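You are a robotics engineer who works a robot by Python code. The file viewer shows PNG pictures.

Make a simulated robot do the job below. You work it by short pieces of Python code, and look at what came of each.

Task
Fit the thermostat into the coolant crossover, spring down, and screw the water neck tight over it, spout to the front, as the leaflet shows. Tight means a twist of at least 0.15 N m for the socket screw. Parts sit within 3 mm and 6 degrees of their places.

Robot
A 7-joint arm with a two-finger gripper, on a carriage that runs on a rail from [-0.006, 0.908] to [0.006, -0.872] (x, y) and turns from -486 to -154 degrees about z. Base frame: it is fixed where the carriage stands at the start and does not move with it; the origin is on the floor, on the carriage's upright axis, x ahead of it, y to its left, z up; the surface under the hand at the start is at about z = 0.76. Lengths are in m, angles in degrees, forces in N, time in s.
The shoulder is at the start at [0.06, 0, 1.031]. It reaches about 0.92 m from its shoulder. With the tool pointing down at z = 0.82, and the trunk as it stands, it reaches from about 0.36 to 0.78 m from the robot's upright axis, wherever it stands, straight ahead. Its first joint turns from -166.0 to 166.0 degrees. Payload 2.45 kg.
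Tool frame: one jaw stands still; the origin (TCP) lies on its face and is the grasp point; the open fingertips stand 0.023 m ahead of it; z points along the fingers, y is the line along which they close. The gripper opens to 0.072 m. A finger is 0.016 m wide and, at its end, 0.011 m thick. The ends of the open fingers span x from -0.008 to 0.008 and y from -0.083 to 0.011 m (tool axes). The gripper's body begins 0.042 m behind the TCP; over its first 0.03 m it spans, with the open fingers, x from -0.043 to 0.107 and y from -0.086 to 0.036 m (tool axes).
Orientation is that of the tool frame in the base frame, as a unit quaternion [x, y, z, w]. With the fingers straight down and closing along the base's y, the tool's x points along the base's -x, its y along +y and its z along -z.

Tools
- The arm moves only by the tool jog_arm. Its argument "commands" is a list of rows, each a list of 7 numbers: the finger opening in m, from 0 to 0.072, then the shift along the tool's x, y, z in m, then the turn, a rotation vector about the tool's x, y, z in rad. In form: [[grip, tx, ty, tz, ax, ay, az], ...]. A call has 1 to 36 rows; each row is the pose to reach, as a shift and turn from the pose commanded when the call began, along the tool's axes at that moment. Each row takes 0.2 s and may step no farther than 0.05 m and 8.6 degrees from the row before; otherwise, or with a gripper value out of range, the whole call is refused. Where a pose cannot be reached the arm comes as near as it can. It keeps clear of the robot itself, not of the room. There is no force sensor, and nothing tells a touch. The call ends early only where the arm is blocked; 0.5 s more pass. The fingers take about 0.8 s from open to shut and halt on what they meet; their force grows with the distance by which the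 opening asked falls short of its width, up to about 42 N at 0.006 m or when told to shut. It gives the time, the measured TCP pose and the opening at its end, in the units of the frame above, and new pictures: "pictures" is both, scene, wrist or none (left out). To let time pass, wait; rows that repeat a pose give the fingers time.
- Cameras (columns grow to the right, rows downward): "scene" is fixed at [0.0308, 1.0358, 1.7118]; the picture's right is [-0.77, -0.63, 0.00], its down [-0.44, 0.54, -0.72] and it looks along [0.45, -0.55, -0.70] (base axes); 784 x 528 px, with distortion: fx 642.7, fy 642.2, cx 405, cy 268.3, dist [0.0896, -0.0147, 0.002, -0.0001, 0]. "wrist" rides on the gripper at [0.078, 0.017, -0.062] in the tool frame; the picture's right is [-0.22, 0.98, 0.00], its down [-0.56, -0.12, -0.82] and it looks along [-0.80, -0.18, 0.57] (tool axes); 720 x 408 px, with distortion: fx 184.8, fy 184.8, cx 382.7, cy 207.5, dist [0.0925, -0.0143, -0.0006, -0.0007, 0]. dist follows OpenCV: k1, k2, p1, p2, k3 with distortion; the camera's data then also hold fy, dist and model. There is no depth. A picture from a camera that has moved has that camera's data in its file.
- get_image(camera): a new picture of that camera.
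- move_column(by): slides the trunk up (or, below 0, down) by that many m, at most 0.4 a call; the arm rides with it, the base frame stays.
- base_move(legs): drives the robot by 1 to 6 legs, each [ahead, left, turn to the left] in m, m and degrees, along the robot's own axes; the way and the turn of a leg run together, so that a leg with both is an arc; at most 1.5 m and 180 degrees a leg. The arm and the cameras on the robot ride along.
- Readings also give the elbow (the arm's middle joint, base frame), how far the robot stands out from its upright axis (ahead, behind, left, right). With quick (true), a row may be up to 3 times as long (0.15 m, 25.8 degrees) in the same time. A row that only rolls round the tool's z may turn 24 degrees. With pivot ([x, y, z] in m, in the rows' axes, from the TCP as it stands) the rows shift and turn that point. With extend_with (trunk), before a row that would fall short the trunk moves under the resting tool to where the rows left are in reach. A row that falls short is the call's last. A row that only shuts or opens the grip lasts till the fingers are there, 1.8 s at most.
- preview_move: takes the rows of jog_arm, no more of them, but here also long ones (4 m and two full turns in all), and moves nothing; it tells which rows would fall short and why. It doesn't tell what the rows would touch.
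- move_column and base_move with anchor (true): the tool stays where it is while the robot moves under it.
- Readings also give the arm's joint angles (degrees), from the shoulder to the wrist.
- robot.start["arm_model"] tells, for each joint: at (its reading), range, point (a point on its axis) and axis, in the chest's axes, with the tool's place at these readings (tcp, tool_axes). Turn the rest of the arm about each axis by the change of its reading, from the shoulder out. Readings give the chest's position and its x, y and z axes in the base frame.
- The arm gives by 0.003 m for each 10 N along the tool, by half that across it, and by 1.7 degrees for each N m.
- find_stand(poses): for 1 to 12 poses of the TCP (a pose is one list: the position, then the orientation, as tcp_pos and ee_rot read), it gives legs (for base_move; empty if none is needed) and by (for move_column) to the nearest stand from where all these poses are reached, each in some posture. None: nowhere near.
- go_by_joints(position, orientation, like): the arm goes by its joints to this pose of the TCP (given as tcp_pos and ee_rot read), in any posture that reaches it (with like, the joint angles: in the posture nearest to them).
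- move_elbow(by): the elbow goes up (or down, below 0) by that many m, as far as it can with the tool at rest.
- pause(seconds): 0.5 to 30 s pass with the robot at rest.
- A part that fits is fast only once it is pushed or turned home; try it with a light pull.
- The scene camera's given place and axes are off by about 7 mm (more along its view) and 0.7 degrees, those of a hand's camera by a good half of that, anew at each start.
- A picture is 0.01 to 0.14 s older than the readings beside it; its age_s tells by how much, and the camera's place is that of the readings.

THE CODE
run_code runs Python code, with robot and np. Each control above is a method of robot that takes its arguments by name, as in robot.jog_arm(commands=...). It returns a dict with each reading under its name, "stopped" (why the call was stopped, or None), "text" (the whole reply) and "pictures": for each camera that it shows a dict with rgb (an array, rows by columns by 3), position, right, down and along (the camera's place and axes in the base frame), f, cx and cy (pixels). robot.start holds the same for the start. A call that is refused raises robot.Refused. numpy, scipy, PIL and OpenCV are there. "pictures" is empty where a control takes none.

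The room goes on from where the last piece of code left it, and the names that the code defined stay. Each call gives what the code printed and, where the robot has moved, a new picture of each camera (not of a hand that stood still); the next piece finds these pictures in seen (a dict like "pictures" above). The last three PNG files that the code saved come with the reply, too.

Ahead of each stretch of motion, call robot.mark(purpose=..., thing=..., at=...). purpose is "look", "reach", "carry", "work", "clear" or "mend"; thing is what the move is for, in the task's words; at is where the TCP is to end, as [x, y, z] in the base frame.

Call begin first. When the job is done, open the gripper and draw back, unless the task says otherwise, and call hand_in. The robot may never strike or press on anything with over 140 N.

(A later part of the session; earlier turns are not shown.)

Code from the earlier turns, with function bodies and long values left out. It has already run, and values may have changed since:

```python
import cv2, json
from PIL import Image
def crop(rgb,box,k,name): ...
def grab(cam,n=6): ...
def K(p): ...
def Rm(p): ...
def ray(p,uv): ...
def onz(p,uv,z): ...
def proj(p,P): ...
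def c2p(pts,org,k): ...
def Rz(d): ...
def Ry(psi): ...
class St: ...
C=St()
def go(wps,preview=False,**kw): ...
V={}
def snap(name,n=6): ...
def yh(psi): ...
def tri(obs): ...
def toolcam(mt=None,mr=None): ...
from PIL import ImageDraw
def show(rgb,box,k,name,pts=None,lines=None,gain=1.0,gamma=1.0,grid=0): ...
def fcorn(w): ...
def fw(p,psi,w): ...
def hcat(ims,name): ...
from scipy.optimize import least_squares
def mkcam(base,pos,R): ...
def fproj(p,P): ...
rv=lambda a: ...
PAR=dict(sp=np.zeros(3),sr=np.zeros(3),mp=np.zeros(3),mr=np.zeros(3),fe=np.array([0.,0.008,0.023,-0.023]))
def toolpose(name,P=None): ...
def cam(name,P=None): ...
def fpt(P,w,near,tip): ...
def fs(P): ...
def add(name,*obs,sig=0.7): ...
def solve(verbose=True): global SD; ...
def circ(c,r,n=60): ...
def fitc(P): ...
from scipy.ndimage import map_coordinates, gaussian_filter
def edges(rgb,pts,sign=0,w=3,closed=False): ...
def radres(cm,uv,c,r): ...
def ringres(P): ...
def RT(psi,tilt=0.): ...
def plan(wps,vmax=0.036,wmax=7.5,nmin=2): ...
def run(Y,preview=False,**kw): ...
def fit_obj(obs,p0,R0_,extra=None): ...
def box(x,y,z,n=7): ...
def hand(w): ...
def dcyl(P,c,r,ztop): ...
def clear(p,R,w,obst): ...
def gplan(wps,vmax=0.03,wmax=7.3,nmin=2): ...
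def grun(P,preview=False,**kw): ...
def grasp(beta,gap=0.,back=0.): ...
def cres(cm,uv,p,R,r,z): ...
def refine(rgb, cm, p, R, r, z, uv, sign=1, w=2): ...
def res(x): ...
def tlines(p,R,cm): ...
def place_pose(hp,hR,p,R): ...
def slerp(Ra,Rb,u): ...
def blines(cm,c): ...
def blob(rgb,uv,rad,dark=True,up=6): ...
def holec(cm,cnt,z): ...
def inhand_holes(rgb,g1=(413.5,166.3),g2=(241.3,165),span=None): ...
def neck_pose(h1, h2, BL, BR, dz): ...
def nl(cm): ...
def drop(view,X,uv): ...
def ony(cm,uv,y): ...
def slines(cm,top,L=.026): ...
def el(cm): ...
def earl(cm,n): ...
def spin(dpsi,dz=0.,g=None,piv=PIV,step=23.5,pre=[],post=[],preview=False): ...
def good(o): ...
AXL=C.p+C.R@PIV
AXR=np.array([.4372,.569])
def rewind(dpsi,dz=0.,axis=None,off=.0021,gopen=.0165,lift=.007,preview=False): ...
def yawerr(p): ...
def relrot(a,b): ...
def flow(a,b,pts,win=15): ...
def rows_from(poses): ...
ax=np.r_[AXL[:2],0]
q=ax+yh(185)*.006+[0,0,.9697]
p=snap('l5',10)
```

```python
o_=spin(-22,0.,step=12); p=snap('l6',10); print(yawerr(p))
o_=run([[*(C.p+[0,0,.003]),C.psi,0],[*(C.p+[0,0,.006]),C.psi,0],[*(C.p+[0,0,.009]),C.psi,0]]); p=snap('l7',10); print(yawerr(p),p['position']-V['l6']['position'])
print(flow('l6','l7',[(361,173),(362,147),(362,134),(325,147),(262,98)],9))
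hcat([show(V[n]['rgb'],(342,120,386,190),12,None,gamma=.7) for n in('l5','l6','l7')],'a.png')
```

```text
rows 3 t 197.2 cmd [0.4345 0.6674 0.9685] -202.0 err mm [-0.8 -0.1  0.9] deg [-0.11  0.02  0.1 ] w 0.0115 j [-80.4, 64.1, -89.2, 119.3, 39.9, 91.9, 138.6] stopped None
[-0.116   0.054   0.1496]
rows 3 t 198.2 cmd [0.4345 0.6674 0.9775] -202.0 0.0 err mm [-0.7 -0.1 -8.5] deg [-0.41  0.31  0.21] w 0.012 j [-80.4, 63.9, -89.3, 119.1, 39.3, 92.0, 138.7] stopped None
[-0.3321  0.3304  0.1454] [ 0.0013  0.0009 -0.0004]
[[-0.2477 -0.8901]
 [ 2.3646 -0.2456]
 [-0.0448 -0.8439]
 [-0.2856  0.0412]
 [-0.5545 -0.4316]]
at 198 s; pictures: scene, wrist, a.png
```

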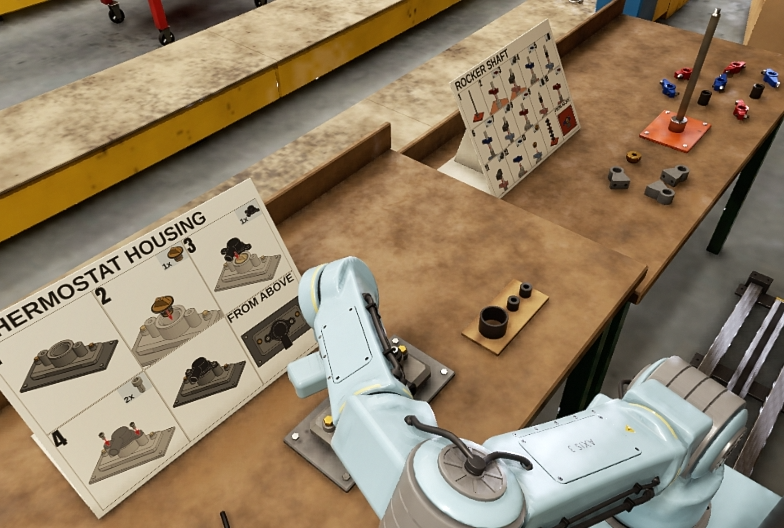

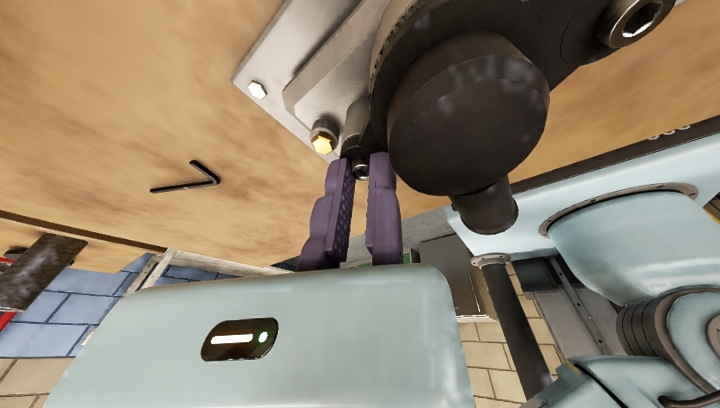

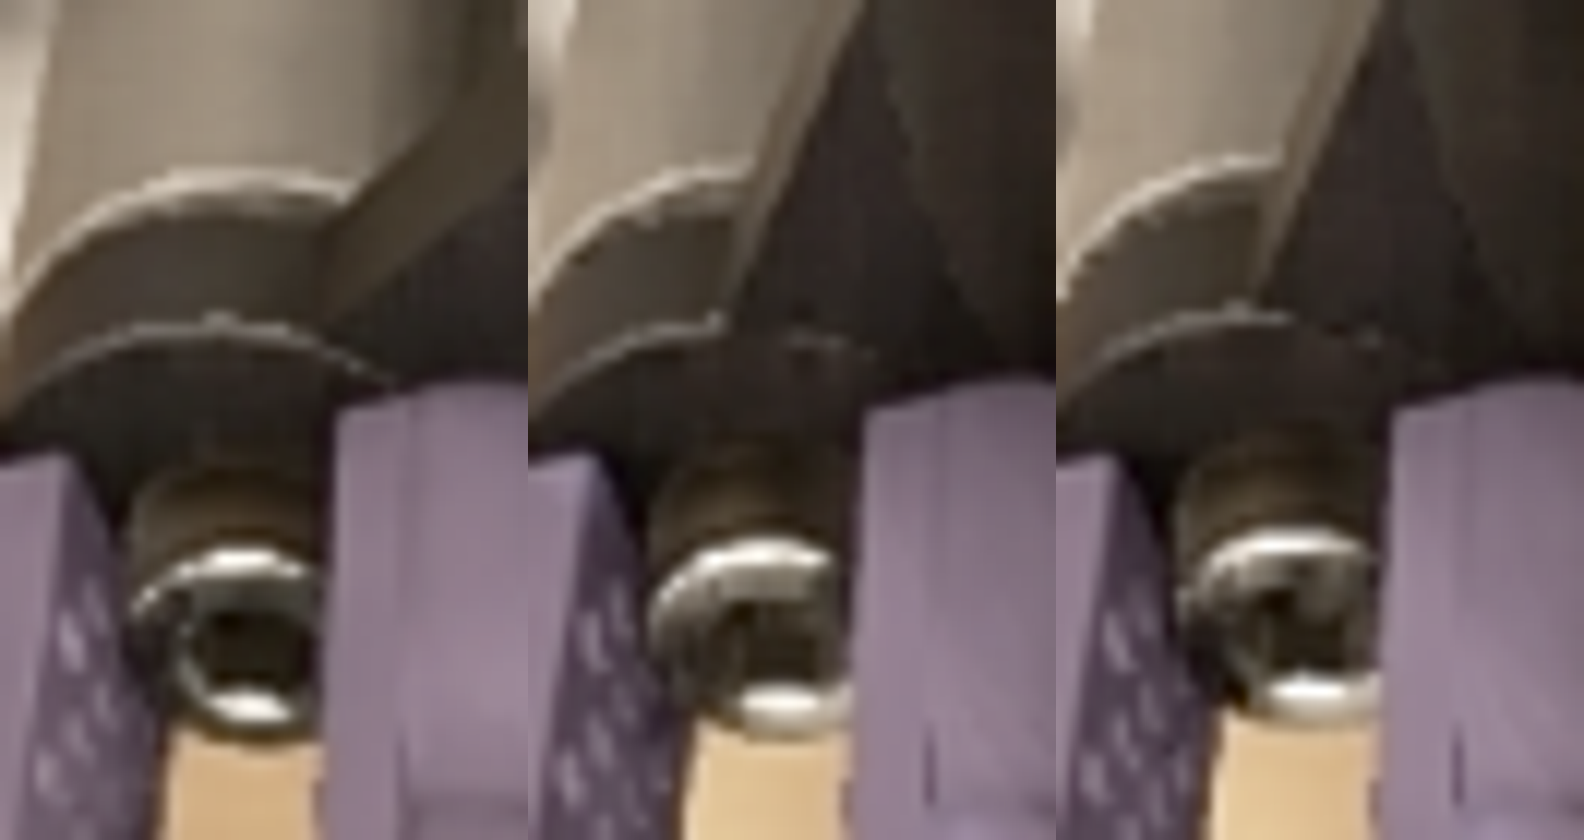

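```python
run([[*(C.p-[0,0,.004]),C.psi,0],[*(C.p-[0,0,.0085]),C.psi,0]]); snap('l8',10)
def rect(n,z=.0164,half=.0075,N=300,c=(0,-.006),gamma=.5):
    g=np.linspace(-half,half,N); X,Yy=np.meshgrid(g,g)
    P=np.c_[c[0]-Yy.ravel(),c[1]+X.ravel(),np.full(N*N,z)]; uv=fproj(cam('T'),P).astype(np.float32).reshape(N,N,2)
    im=cv2.remap(V[n]['rgb'],uv[...,0],uv[...,1],cv2.INTER_LANCZOS4); im=Image.fromarray((255*(im/255.)**gamma).astype(np.uint8))
    ImageDraw.Draw(im).text((3,3),f"{n} {V[n]['psi']:.0f}",fill=(0,255,0)); return im
hcat([rect(n) for n in('u13a','u13','u14','u15','u16')],'a.png')
hcat([rect(n) for n in('l2','l3','l4','l5','l6')],'b.png')
```

```text
rows 2 t 198.8 cmd [0.4345 0.6674 0.969 ] -202.0 0.0 err mm [-0.7 -0.1  0.1] deg [-0.2   0.16  0.21] w 0.0118 j [-80.3, 64.0, -89.2, 119.1, 39.7, 92.0, 138.6] stopped None
at 199 s; pictures: scene, wrist, a.png, b.png
```

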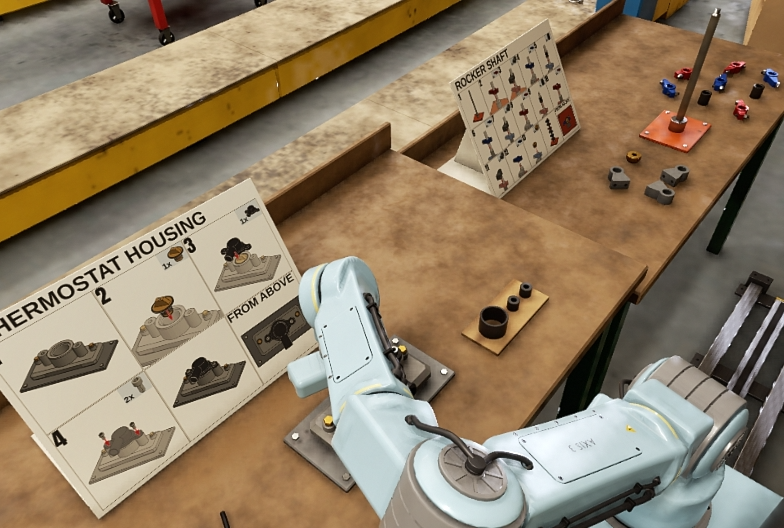

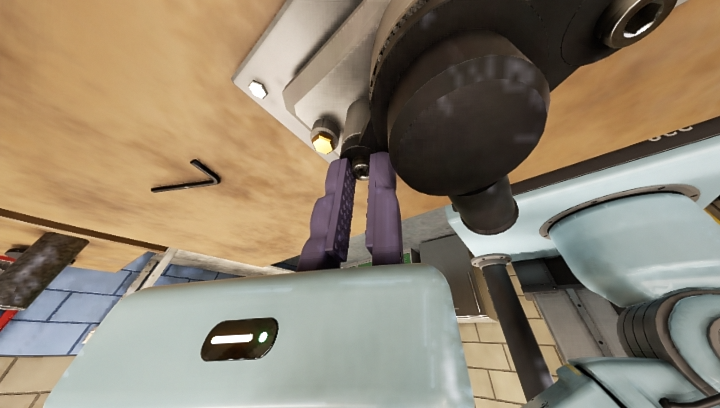

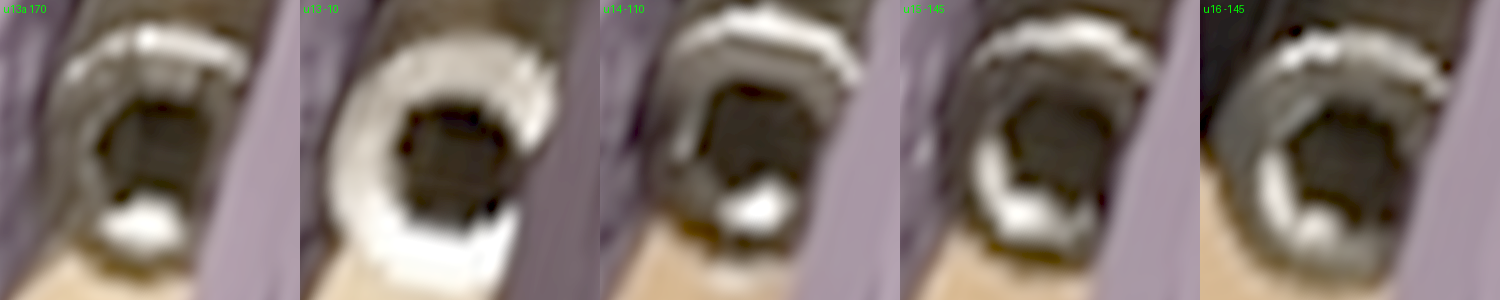

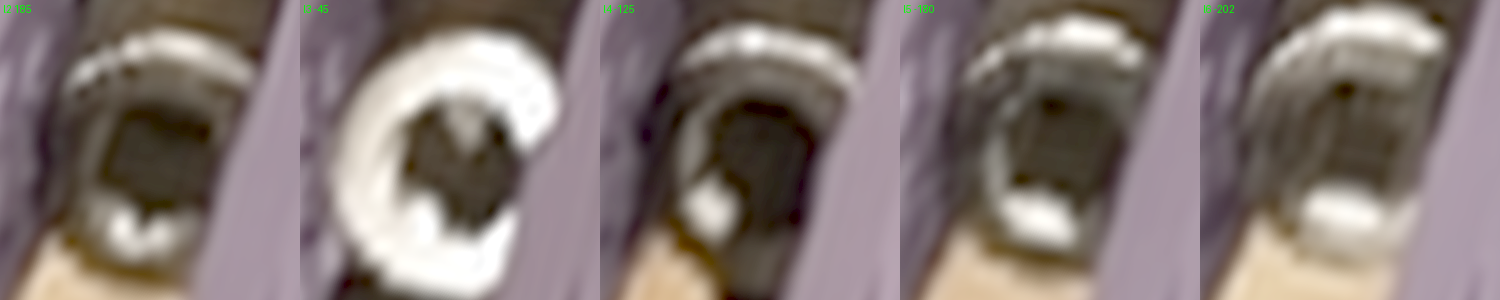

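```python
robot.mark(purpose='work',thing='socket screw',at=list(C.p))
o_=rewind(90,0.)
o_=spin(-90,0.,step=18); p=snap('l9',12); print(yawerr(p))
hcat([rect(n,N=400,z=.0175) for n in('l6','l8','l9')],'a.png')
hcat([show(V[n]['rgb'],(345,155,380,190),14,None,gamma=.5) for n in('l6','l8','l9')],'b.png')
```

```text
rows 12 t 202.5 axis [0.4367 0.673  0.969 ] -112.0 err mm [-1.5  0.3 -1. ] deg [ 0.16 -0.03  0.24] w 0.0118 j [-74.7, 44.7, -68.9, 117.6, 34.0, 66.3, 71.7] stopped None
rows 6 t 204.1 cmd [0.4345 0.6674 0.969 ] -202.0 err mm [-0.5  0.3  0.6] deg [0.  0.  0.1] w 0.0112 j [-80.2, 63.3, -88.7, 119.1, 39.6, 91.2, 139.4] stopped None
[-0.1381  0.1659 -0.0039]
at 204 s; pictures: scene, wrist, a.png, b.png
```

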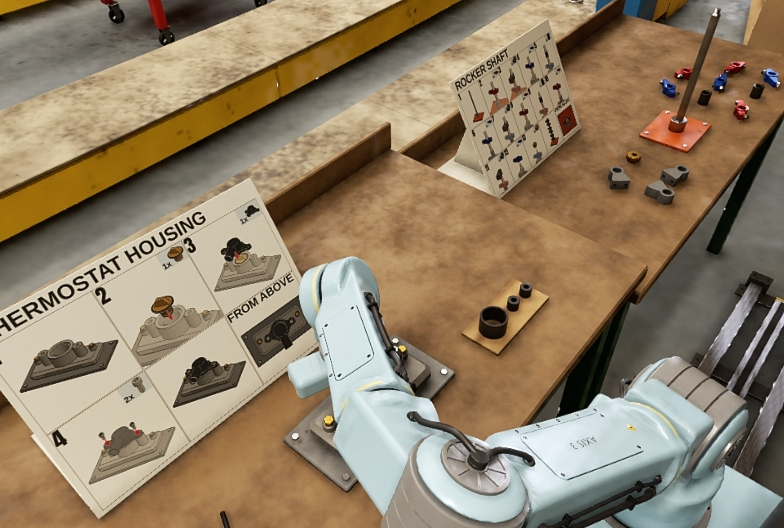

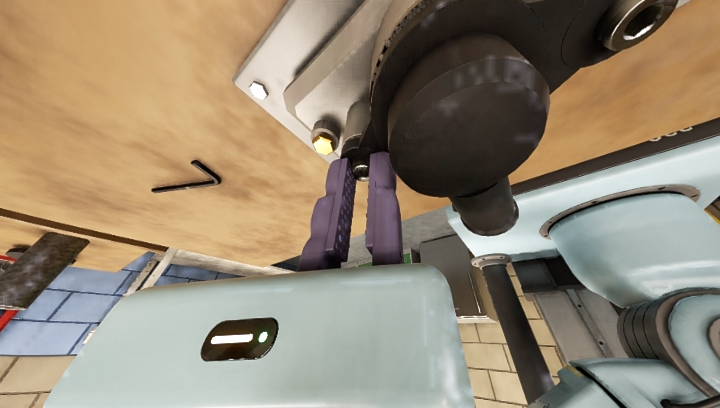

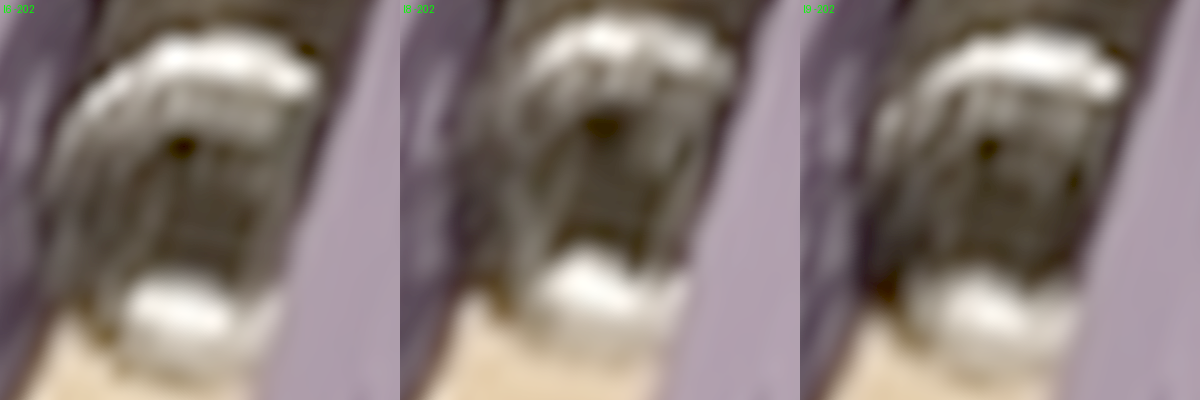

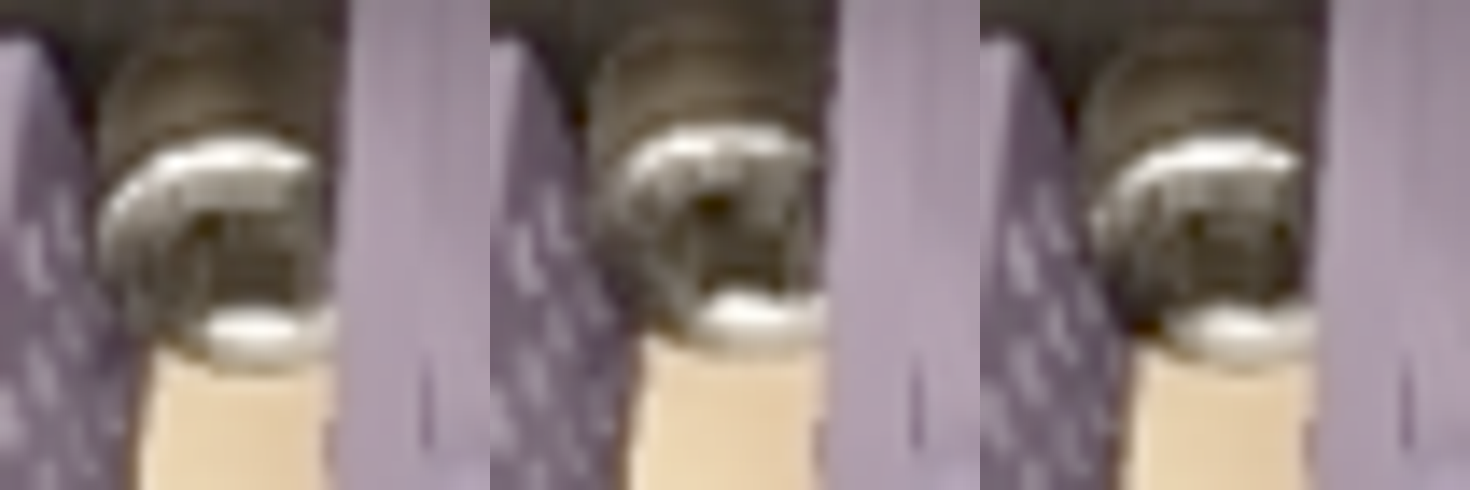

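```python
show(V['l5']['rgb'],(530,70,630,170),12,'a.png',gamma=.5)
show(V['l9']['rgb'],(560,0,690,80),11,'b.png',gamma=.5)
show(V['u15']['rgb'],(15,10,155,125),10,'c.png',gamma=.6)
```

```text
at 204 s; pictures: a.png, b.png, c.png
```

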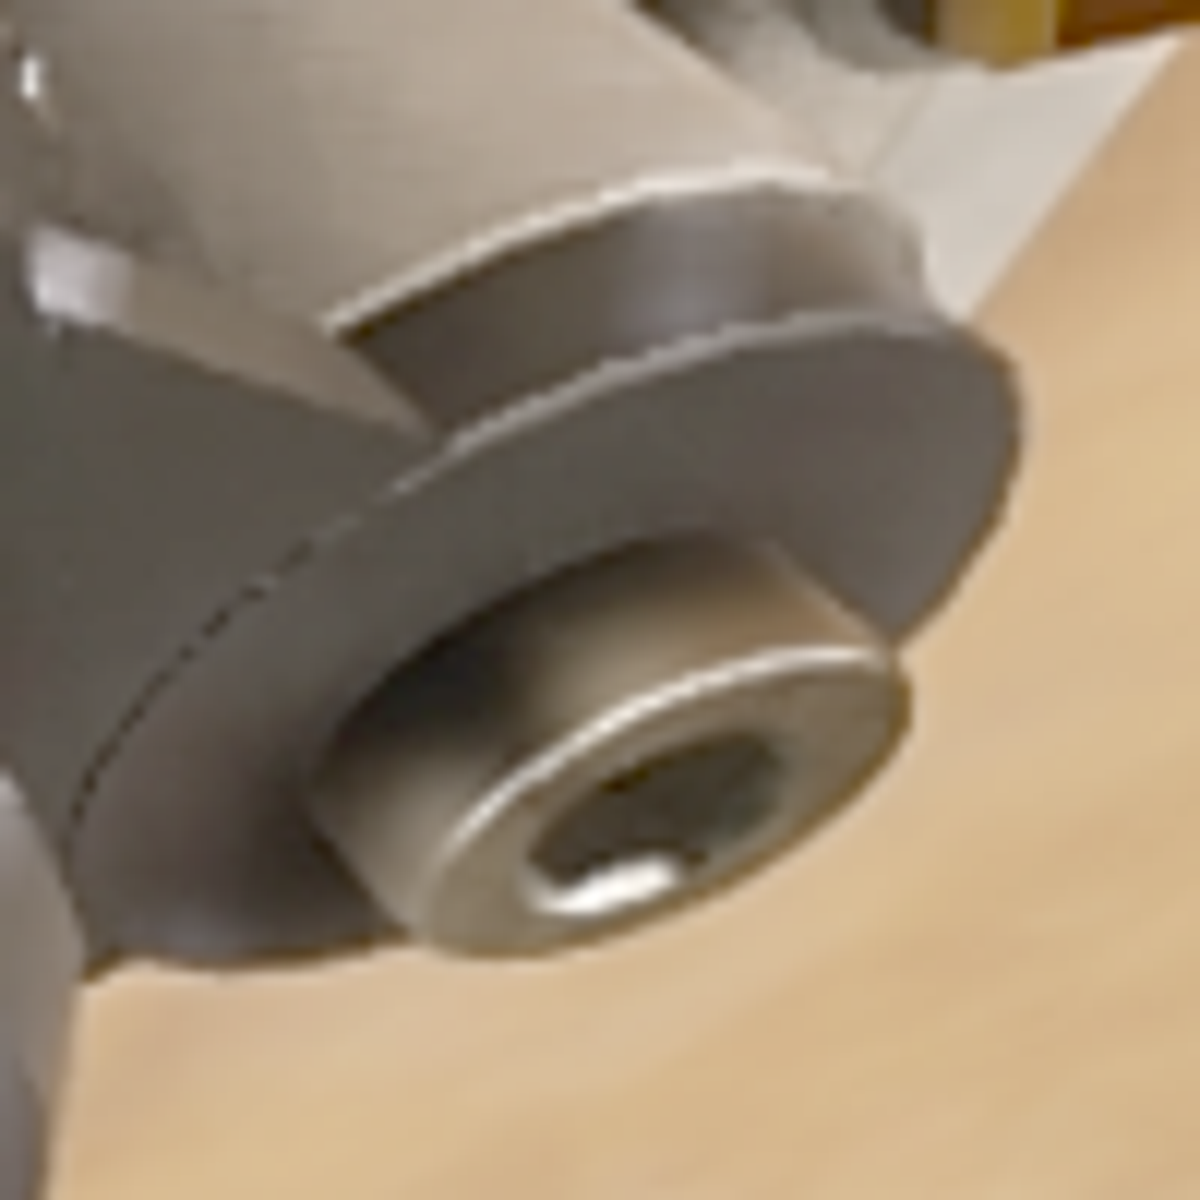

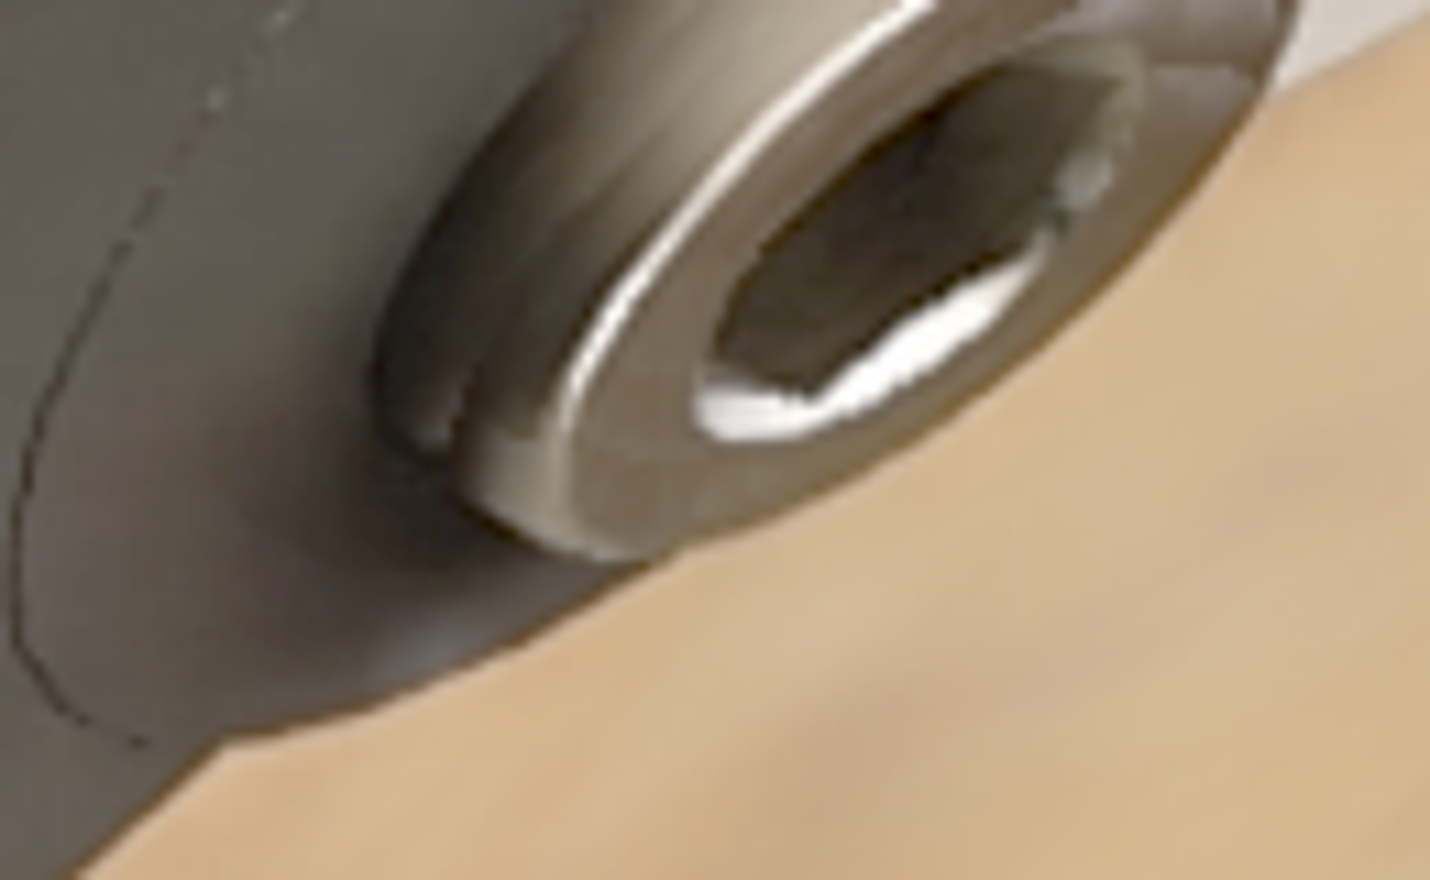

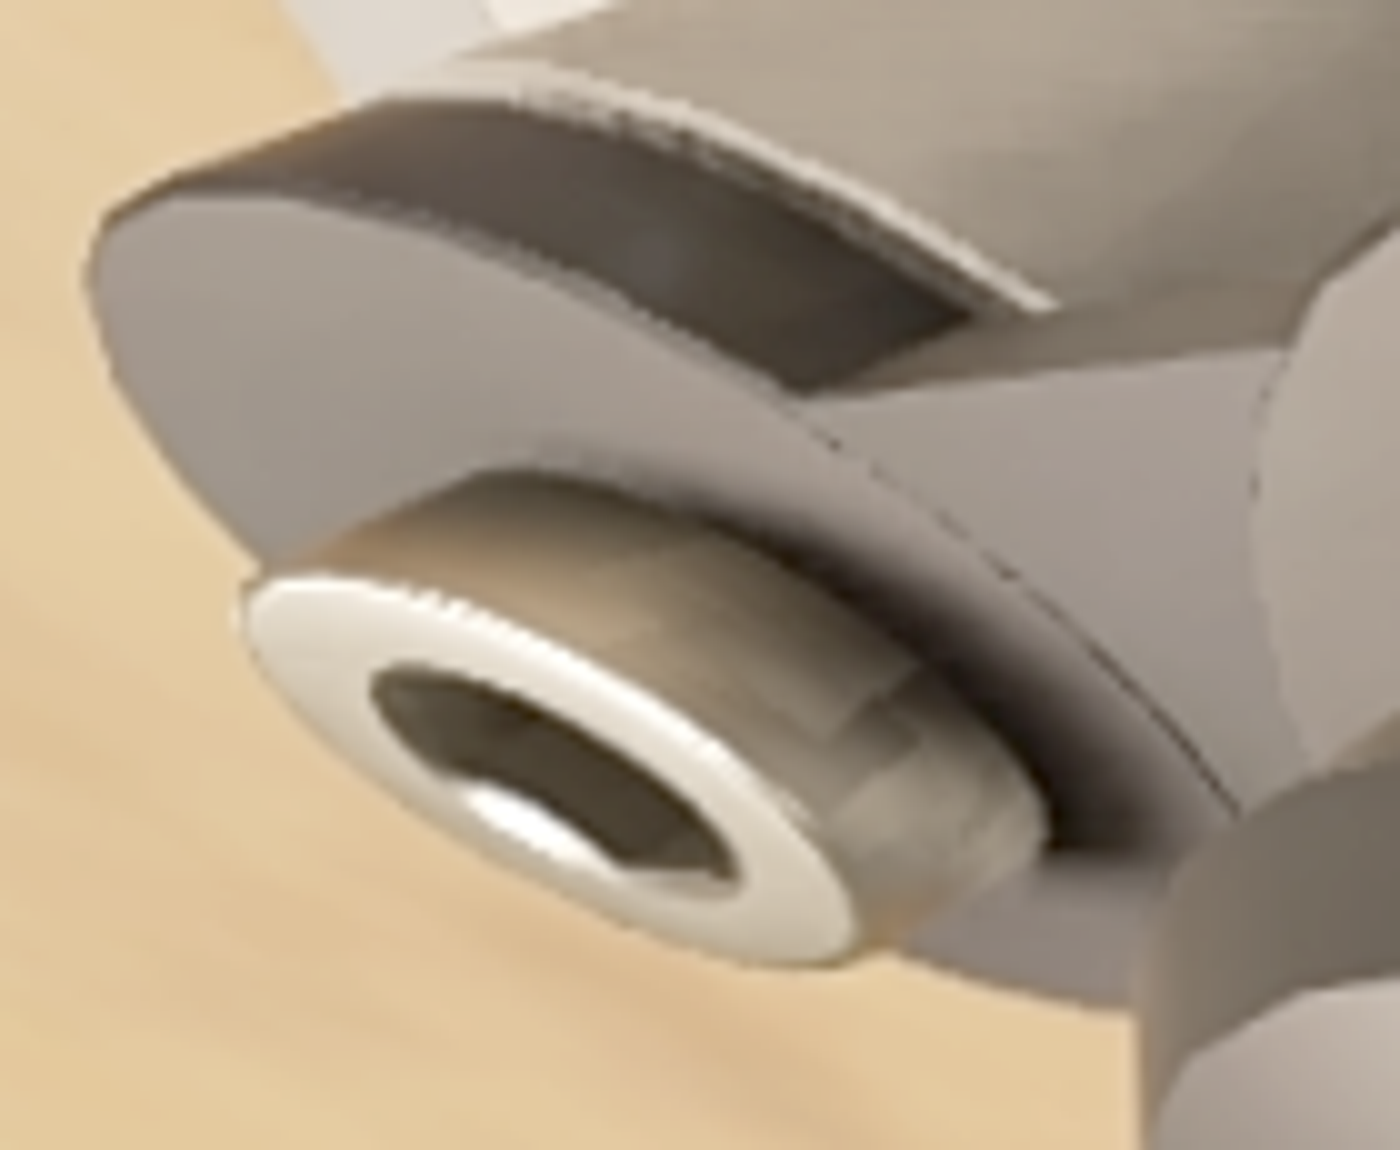

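```python
DD={
('L','u13'):dict(o=(540,10),k=8,ear=[(143,765),(165,690),(230,592),(330,478),(420,395),(520,325),(620,270),(740,225),(860,208),(935,225),(970,270),(960,350),(915,440),(850,520),(380,830),(280,848),(165,820)],
   top=[(400,775),(430,725),(500,660),(590,590),(680,542),(760,522),(815,535),(828,565),(800,620),(720,700),(620,770),(520,815),(440,825)],bot=[(305,700),(320,655),(400,575),(500,497),(580,452),(645,440)]),
('L','u15'):dict(o=(15,10),k=10,ear=[(88,275),(115,218),(200,192),(300,200),(450,232),(600,297),(720,360),(835,443),(1010,575),(1130,690),(1230,800),(1120,1012),(1000,990),(920,958),(240,540),(160,440),(110,360)],
   top=[(243,620),(270,588),(330,578),(430,603),(550,655),(680,735),(780,815),(845,895),(855,940),(800,968),(700,955),(560,905),(420,815),(310,720)],bot=[(500,473),(570,475),(680,510),(800,575),(920,660),(1010,755),(1047,820)]),
('R','l5'):dict(o=(530,70),k=12,ear=[(70,870),(88,795),(170,680),(290,560),(420,468),(550,402),(700,345),(840,318),(950,330),(1010,375),(1020,440),(990,530),(920,630),(380,950),(250,970),(130,960)],
   top=[(425,900),(470,825),(560,755),(660,698),(760,662),(850,655),(905,690),(895,750),(820,830),(700,905),(580,950),(470,955)],bot=[(308,785),(340,730),(420,655),(520,590),(620,548),(700,533)]),
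('R','l9'):dict(o=(560,0),k=11,ear=[(15,600),(30,460),(95,300),(170,170),(215,95),(280,15),(60,700),(140,742),(300,728),(450,675),(600,590)],
   top=[(563,450),(590,355),(670,235),(780,115),(910,5),(1292,20),(1250,115),(1130,260),(980,395),(820,500),(690,550),(600,540)],bot=[(372,380),(385,310),(440,210),(510,115),(590,15)])}
for key,d in DD.items():
    for n in('ear','top','bot'): d[n+'p']=c2p(d[n],d['o'],d['k'])
keys=list(DD)
def res(x):
    re,rt,h=x[:3]; r=[]
    for i,(s,v) in enumerate(keys):
        d=DD[(s,v)]; dp=x[9+3*i:12+3*i]; ex,ey,gap=x[3:6] if s=='L' else x[6:9]
        cm=cam(v); cm=dict(cm); cm['position']=cm['position']+dp
        c=np.r_[PAR['x_boss'+s][:2],.9436]
        r+=[radres(cm,d['earp'],c+[ex,ey,0],re)/.4,radres(cm,d['topp'],c+[0,0,gap+h],rt)/.4,radres(cm,d['botp'],c+[0,0,gap],.0065)/.5,dp/.001]
    r.append((x[3:5]-x[6:8])/[.002,.0001])
    return np.concatenate(r)
o_=least_squares(res,np.r_[.013,.0062,.0075,0,.001,0,0,.001,0,np.zeros(12)],x_scale=.001); sd=np.sqrt(np.diag(np.linalg.inv(o_.jac.T@o_.jac)))
print(np.round(o_.x*1e3,2)); print(np.round(sd*1e3,2)); print(np.sqrt((o_.fun**2).mean()))
def rectw(v,c,dp=0,half=.0075,N=400,gamma=.6):
    cm=dict(cam(v)); cm['position']=cm['position']+dp
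    g=np.linspace(-half,half,N); X,Yy=np.meshgrid(g,g)
    uv=fproj(cm,np.c_[c[0]+X.ravel(),c[1]-Yy.ravel(),np.full(N*N,c[2])]).astype(np.float32).reshape(N,N,2)
    im=cv2.remap(V[v]['rgb'],uv[...,0],uv[...,1],cv2.INTER_LANCZOS4); im=Image.fromarray((255*(im/255.)**gamma).astype(np.uint8)); ImageDraw.Draw(im).text((3,3),v,fill=(0,255,0)); return im
xx=o_.x
hcat([rectw(v,np.r_[PAR['x_boss'+s][:2],.9436+xx[2]+(xx[5] if s=='L' else xx[8])],xx[9+3*i:12+3*i]) for i,(s,v) in enumerate(keys)],'a.png')
```

```text
[13.05  6.16  7.68 -0.16  1.39  1.54  0.67  1.34  0.17 -1.51 -0.15  0.01
 -0.87  0.74  0.51  0.17  0.21 -0.38  0.61 -0.09 -0.4 ]
[0.05 0.03 0.09 0.05 0.06 0.09 0.13 0.11 0.18 0.29 0.29 0.37 0.33 0.37
 0.37 0.33 0.35 0.39 0.28 0.24 0.4 ]
0.900080183225449
at 204 s; pictures: a.png
```

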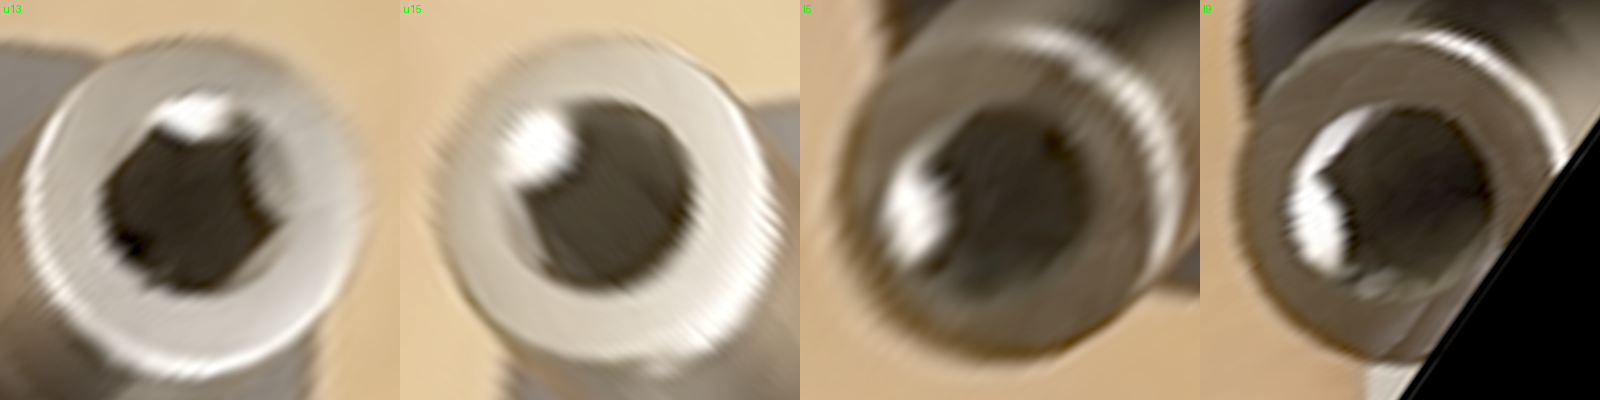

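```python
robot.mark(purpose='clear',thing='socket screw',at=list(C.p+[0,0,.036]))
p_=C.p.copy();ps=C.psi;y_=yh(ps)
run([[*p_,ps,.017],[*(p_+y_*.0012+[0,0,.005]),ps,.017],[*(p_+y_*.002+[0,0,.018]),ps+1,.017],[*(p_+y_*.002+[0,0,.038]),ps+5,.017]])
ax=np.r_[AXR,0]; PS=-10
wp=[([.437,.65,1.018],-160,.017),([.44,.585,1.018],-60,.017),(ax+yh(-22)*.008+[0,0,.995],-22,.017),(ax+yh(PS)*.008+[0,0,.976],PS,.017),(ax+yh(PS)*.0075+[0,0,.968],PS,.017)]
Y=plan(wp,wmax=7.6,vmax=.012); print(len(Y)); run(Y,True)
robot.mark(purpose='reach',thing='second socket screw',at=list(ax+yh(PS)*.006+[0,0,.968]))
run(Y); p=snap('v1',10)
show(p['rgb'],(540,10,690,130),8,'b.png',gamma=.6); show(p['rgb'],(325,130,400,200),12,'a.png',gamma=.6)
```

```text
rows 4 t 205.6 cmd [0.4337 0.6656 1.007 ] -197.0 0.0 err mm [ 0.8  0.3 -0.5] deg [-0.02 -0.11 -0.25] w 0.0174 j [-81.5, 58.6, -91.0, 117.2, 33.9, 91.8, 137.5] stopped None
28
every row is in reach
rows 28 t 211.5 cmd [0.4385 0.5764 0.968 ] -10.0 0.0 err mm [-0.1  0.3 -0.5] deg [0.12 0.1  0.13] w 0.0174 j [-45.2, 25.1, -37.6, 124.9, 14.0, 43.6, -11.5] stopped None
at 212 s; pictures: scene, wrist, b.png, a.png
```

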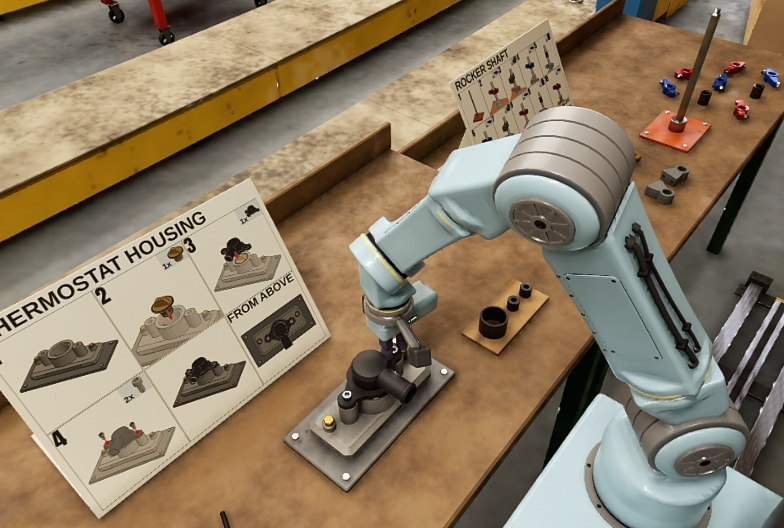

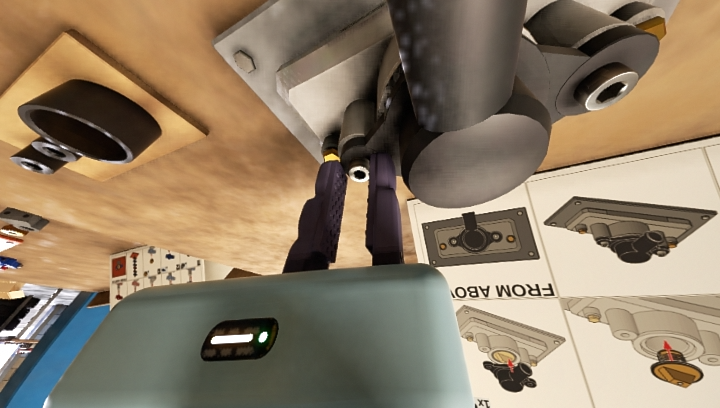

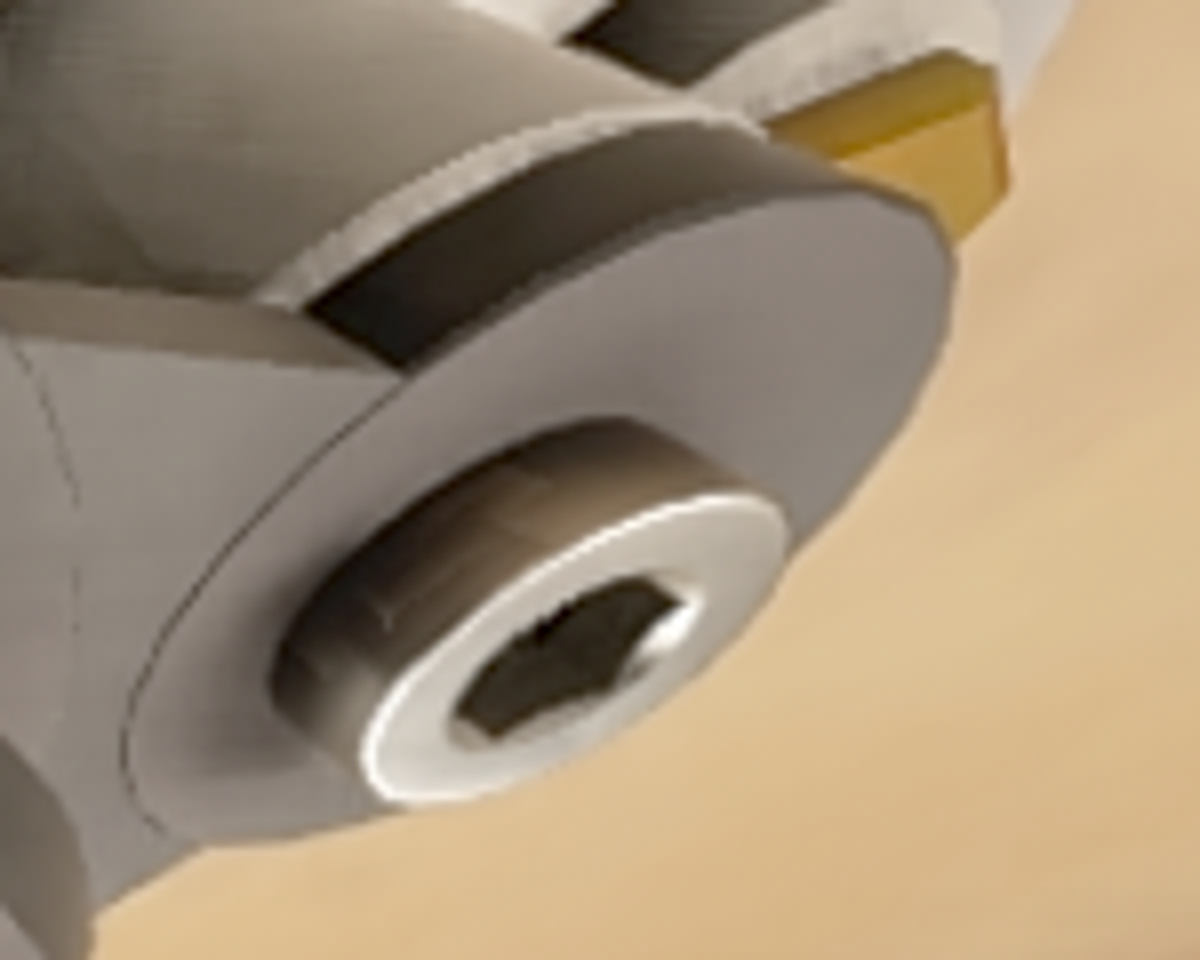

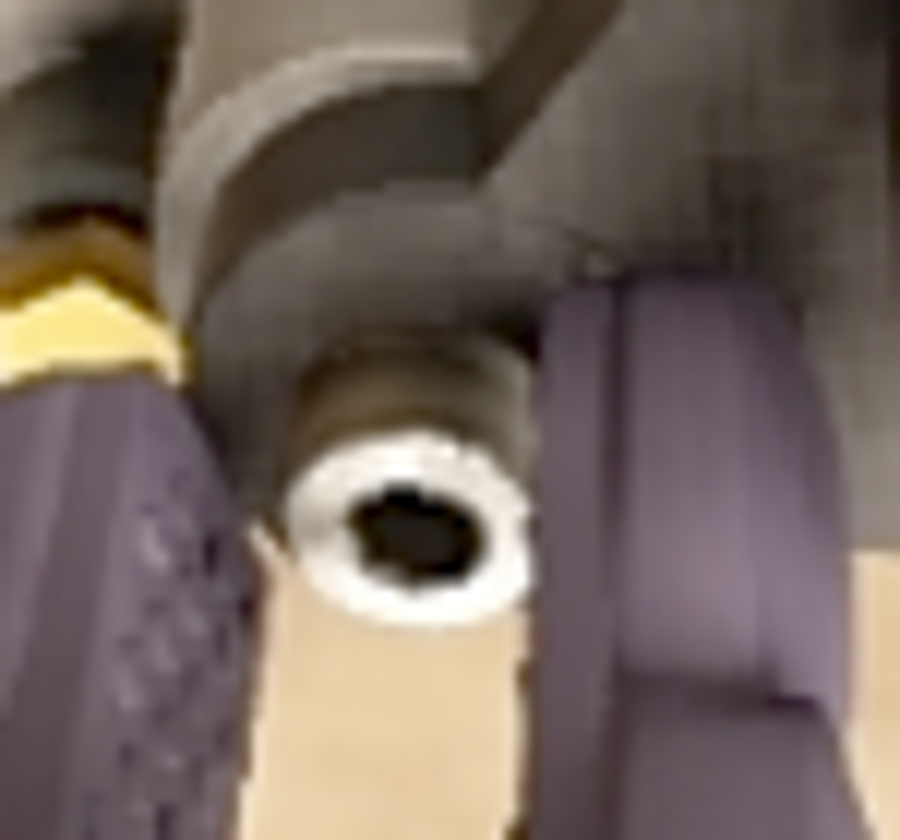

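```python
def warp_plane(v,c,half,N,dp=0):
    cm=dict(cam(v)); cm['position']=cm['position']+dp
    g=np.linspace(-half,half,N); X,Yy=np.meshgrid(g,g)
    uv=fproj(cm,np.c_[c[0]+X.ravel(),c[1]-Yy.ravel(),np.full(N*N,c[2])]).astype(np.float32).reshape(N,N,2)
    return cv2.remap(cv2.cvtColor(V[v]['rgb'],cv2.COLOR_RGB2GRAY).astype(np.float32),uv[...,0],uv[...,1],cv2.INTER_CUBIC),X,Yy
def samp(v,P,dp):
    cm=dict(cam(v)); cm['position']=cm['position']+dp; uv=fproj(cm,P)
    g=GR.setdefault(v,gaussian_filter(cv2.cvtColor(V[v]['rgb'],cv2.COLOR_RGB2GRAY).astype(float),.7)); return map_coordinates(g,[uv[:,1],uv[:,0]],order=1)
GR={}
def ring(c,r0,r1,a0,a1,nr=9,na=60):
    r,a=np.meshgrid(np.linspace(r0,r1,nr),np.radians(np.linspace(a0,a1,na))); return np.c_[c[0]+(r*np.cos(a)).ravel(),c[1]+(r*np.sin(a)).ravel(),np.full(r.size,c[2])]
cL=np.r_[PAR['x_bossL'][:2],.9436]; dpa=xx[9:12]
E=np.r_[ring(cL+[xx[3],xx[4],0],.0121,.014,30,330,9,150)]
E=E[[not(np.linalg.norm(fproj(cam('u13'),q)[0]-[614,96])<22) for q in E]]
Bo=ring(cL-[0,0,.009],.0125,.015,130,230,7,50)
a=np.r_[samp('u13',E,dpa),samp('u13',Bo,dpa)]
o1=least_squares(lambda x:samp('v1',np.r_[E,Bo],x[:3])*(1+x[3]*10)-a,np.r_[dpa+[.0005,0,0],0],x_scale=.001,diff_step=None,loss='soft_l1',f_scale=5); print(o1.x*1e3,np.sqrt((o1.fun**2).mean()))
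H=ring(cL+[0,0,xx[2]+xx[5]],.0048,.0068,0,360,11,120); a=samp('u13',H,dpa)
for dz in np.arange(.0008,.00201,.0001): print(round(dz*1e3,1),np.std(samp('v1',H-[0,0,dz],o1.x[:3])-a).round(1),end=' | ')
best=min(np.arange(.0008,.002,.00002),key=lambda dz:np.std(samp('v1',H-[0,0,dz],o1.x[:3])-a)); print(best)
c1_=cL+[0,0,xx[2]+xx[5]]
Hs=ring(c1_,.0024,.0042,0,360,7,120); a=samp('u13',Hs,dpa)
hcat([rectw('u13',c1_,dpa,N=600),rectw('v1',c1_-[0,0,best],o1.x[:3],N=600)],'a.png')
```

```text
[-0.3941 -0.3833 -0.6097 -3.6634] 6.621411872746008
0.8 14.0 | 0.9 12.1 | 1.0 10.5 | 1.1 10.1 | 1.2 11.1 | 1.3 13.2 | 1.4 16.1 | 1.5 19.4 | 1.6 22.9 | 1.7 26.3 | 1.8 29.5 | 1.9 32.6 | 2.0 35.6 | 0.0010800000000000007
at 212 s; pictures: a.png
```

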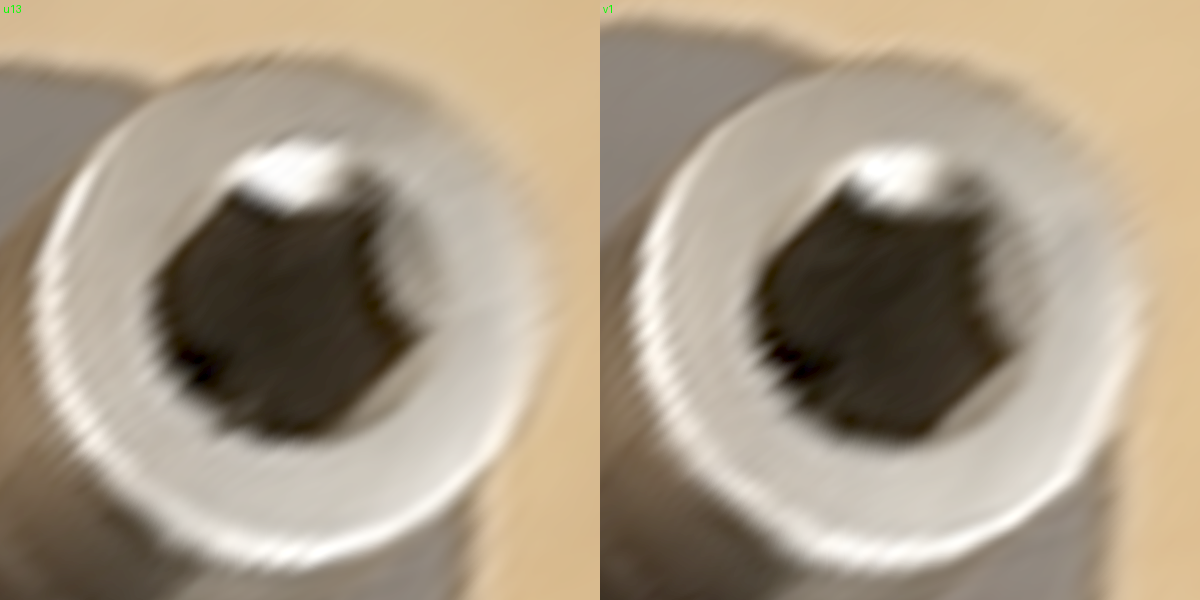

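```python
q=ax+yh(PS)*.006+[0,0,.968]
run([[*q,PS,.017],[*q,PS,0.]]); snap('v2',8)
robot.mark(purpose='work',thing='second socket screw',at=list(q))
o_=spin(-70,0.,step=18); p=snap('v3',10); print(yawerr(V['v2']),yawerr(p))
o_=run([[*(C.p+[0,0,z]),C.psi,0] for z in(.005,.01,.0135)]); p=snap('v4',10); print(yawerr(p),p['position']-V['v3']['position'])
print(flow('v3','v4',[(361,173)],11))
hcat([show(V[n]['rgb'],(342,120,386,190),12,None,gamma=.7) for n in('v2','v3','v4')],'a.png')
```

```text
rows 2 t 212.4 cmd [0.4382 0.5749 0.968 ] -10.0 0.0 err mm [-1.8 -0.1 -0.5] deg [ 0.11 -0.01  0.13] w 0.0113 j [-45.0, 25.0, -37.6, 125.0, 14.0, 43.5, -11.6] stopped None
rows 5 t 213.8 cmd [0.4431 0.57   0.968 ] -80.0 err mm [-1.7  0.6  0.3] deg [-0.25  0.06 -0.02] w 0.0113 j [-58.4, 33.2, -58.0, 124.2, 27.0, 52.2, 40.1] stopped None
[ 0.1078 -0.0147  0.0214] [-0.3026  0.1409 -0.1427]
rows 3 t 214.6 cmd [0.4431 0.57   0.9815] -80.0 0.0 err mm [-1.4 -0.1 -7.1] deg [-0.19  0.31 -0.34] w 0.0104 j [-59.1, 32.5, -58.8, 124.0, 25.7, 53.1, 40.9] stopped None
[-0.2922  0.3086 -0.3588] [ 0.0009 -0.0007  0.0072]
[[ 1.539  -6.8794]]
at 215 s; pictures: scene, wrist, a.png
```

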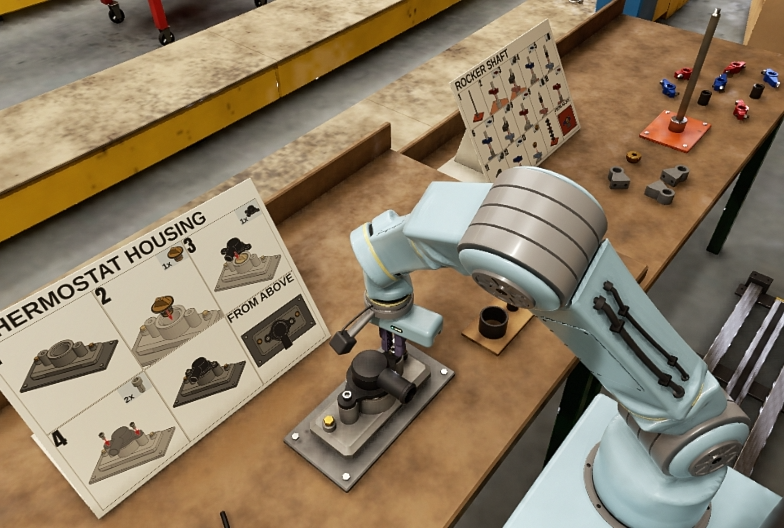

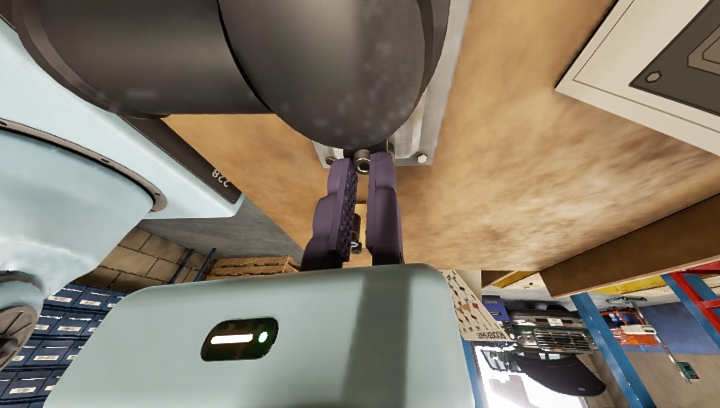

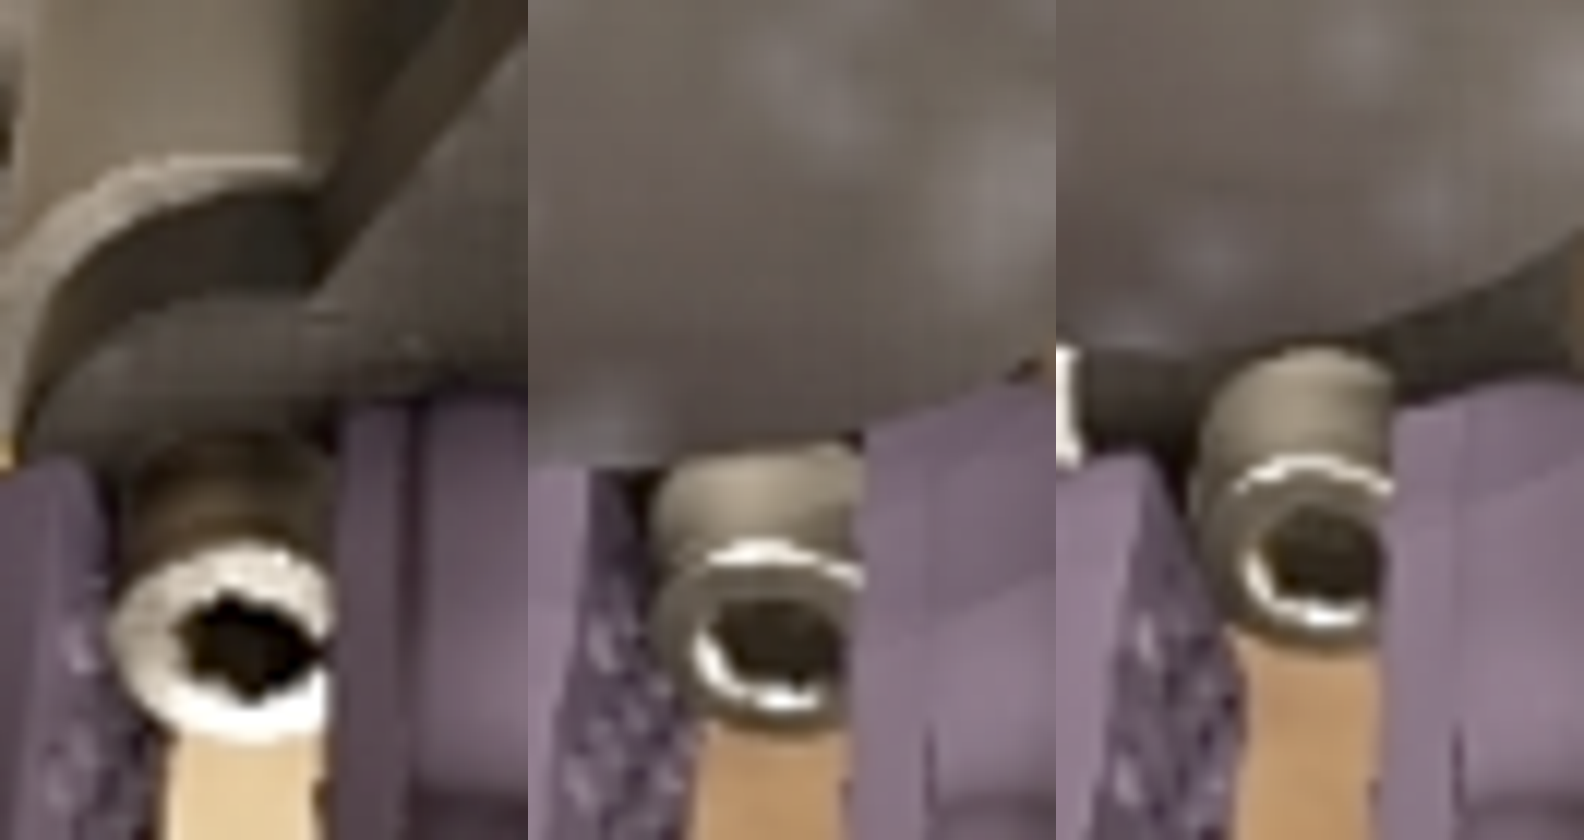

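```python
def crops(specs,name):
    hcat([show(V[n]['rgb'],b,k,None,gamma=.7) for n,b,k in specs],name)
crops([('n5',(585,100,715,165),11)],'a.png')
crops([('s10',(60,105,190,170),11)],'b.png')
crops([('l5',(0,60,135,130),11)],'c.png')
```

```text
at 215 s; pictures: a.png, b.png, c.png
```

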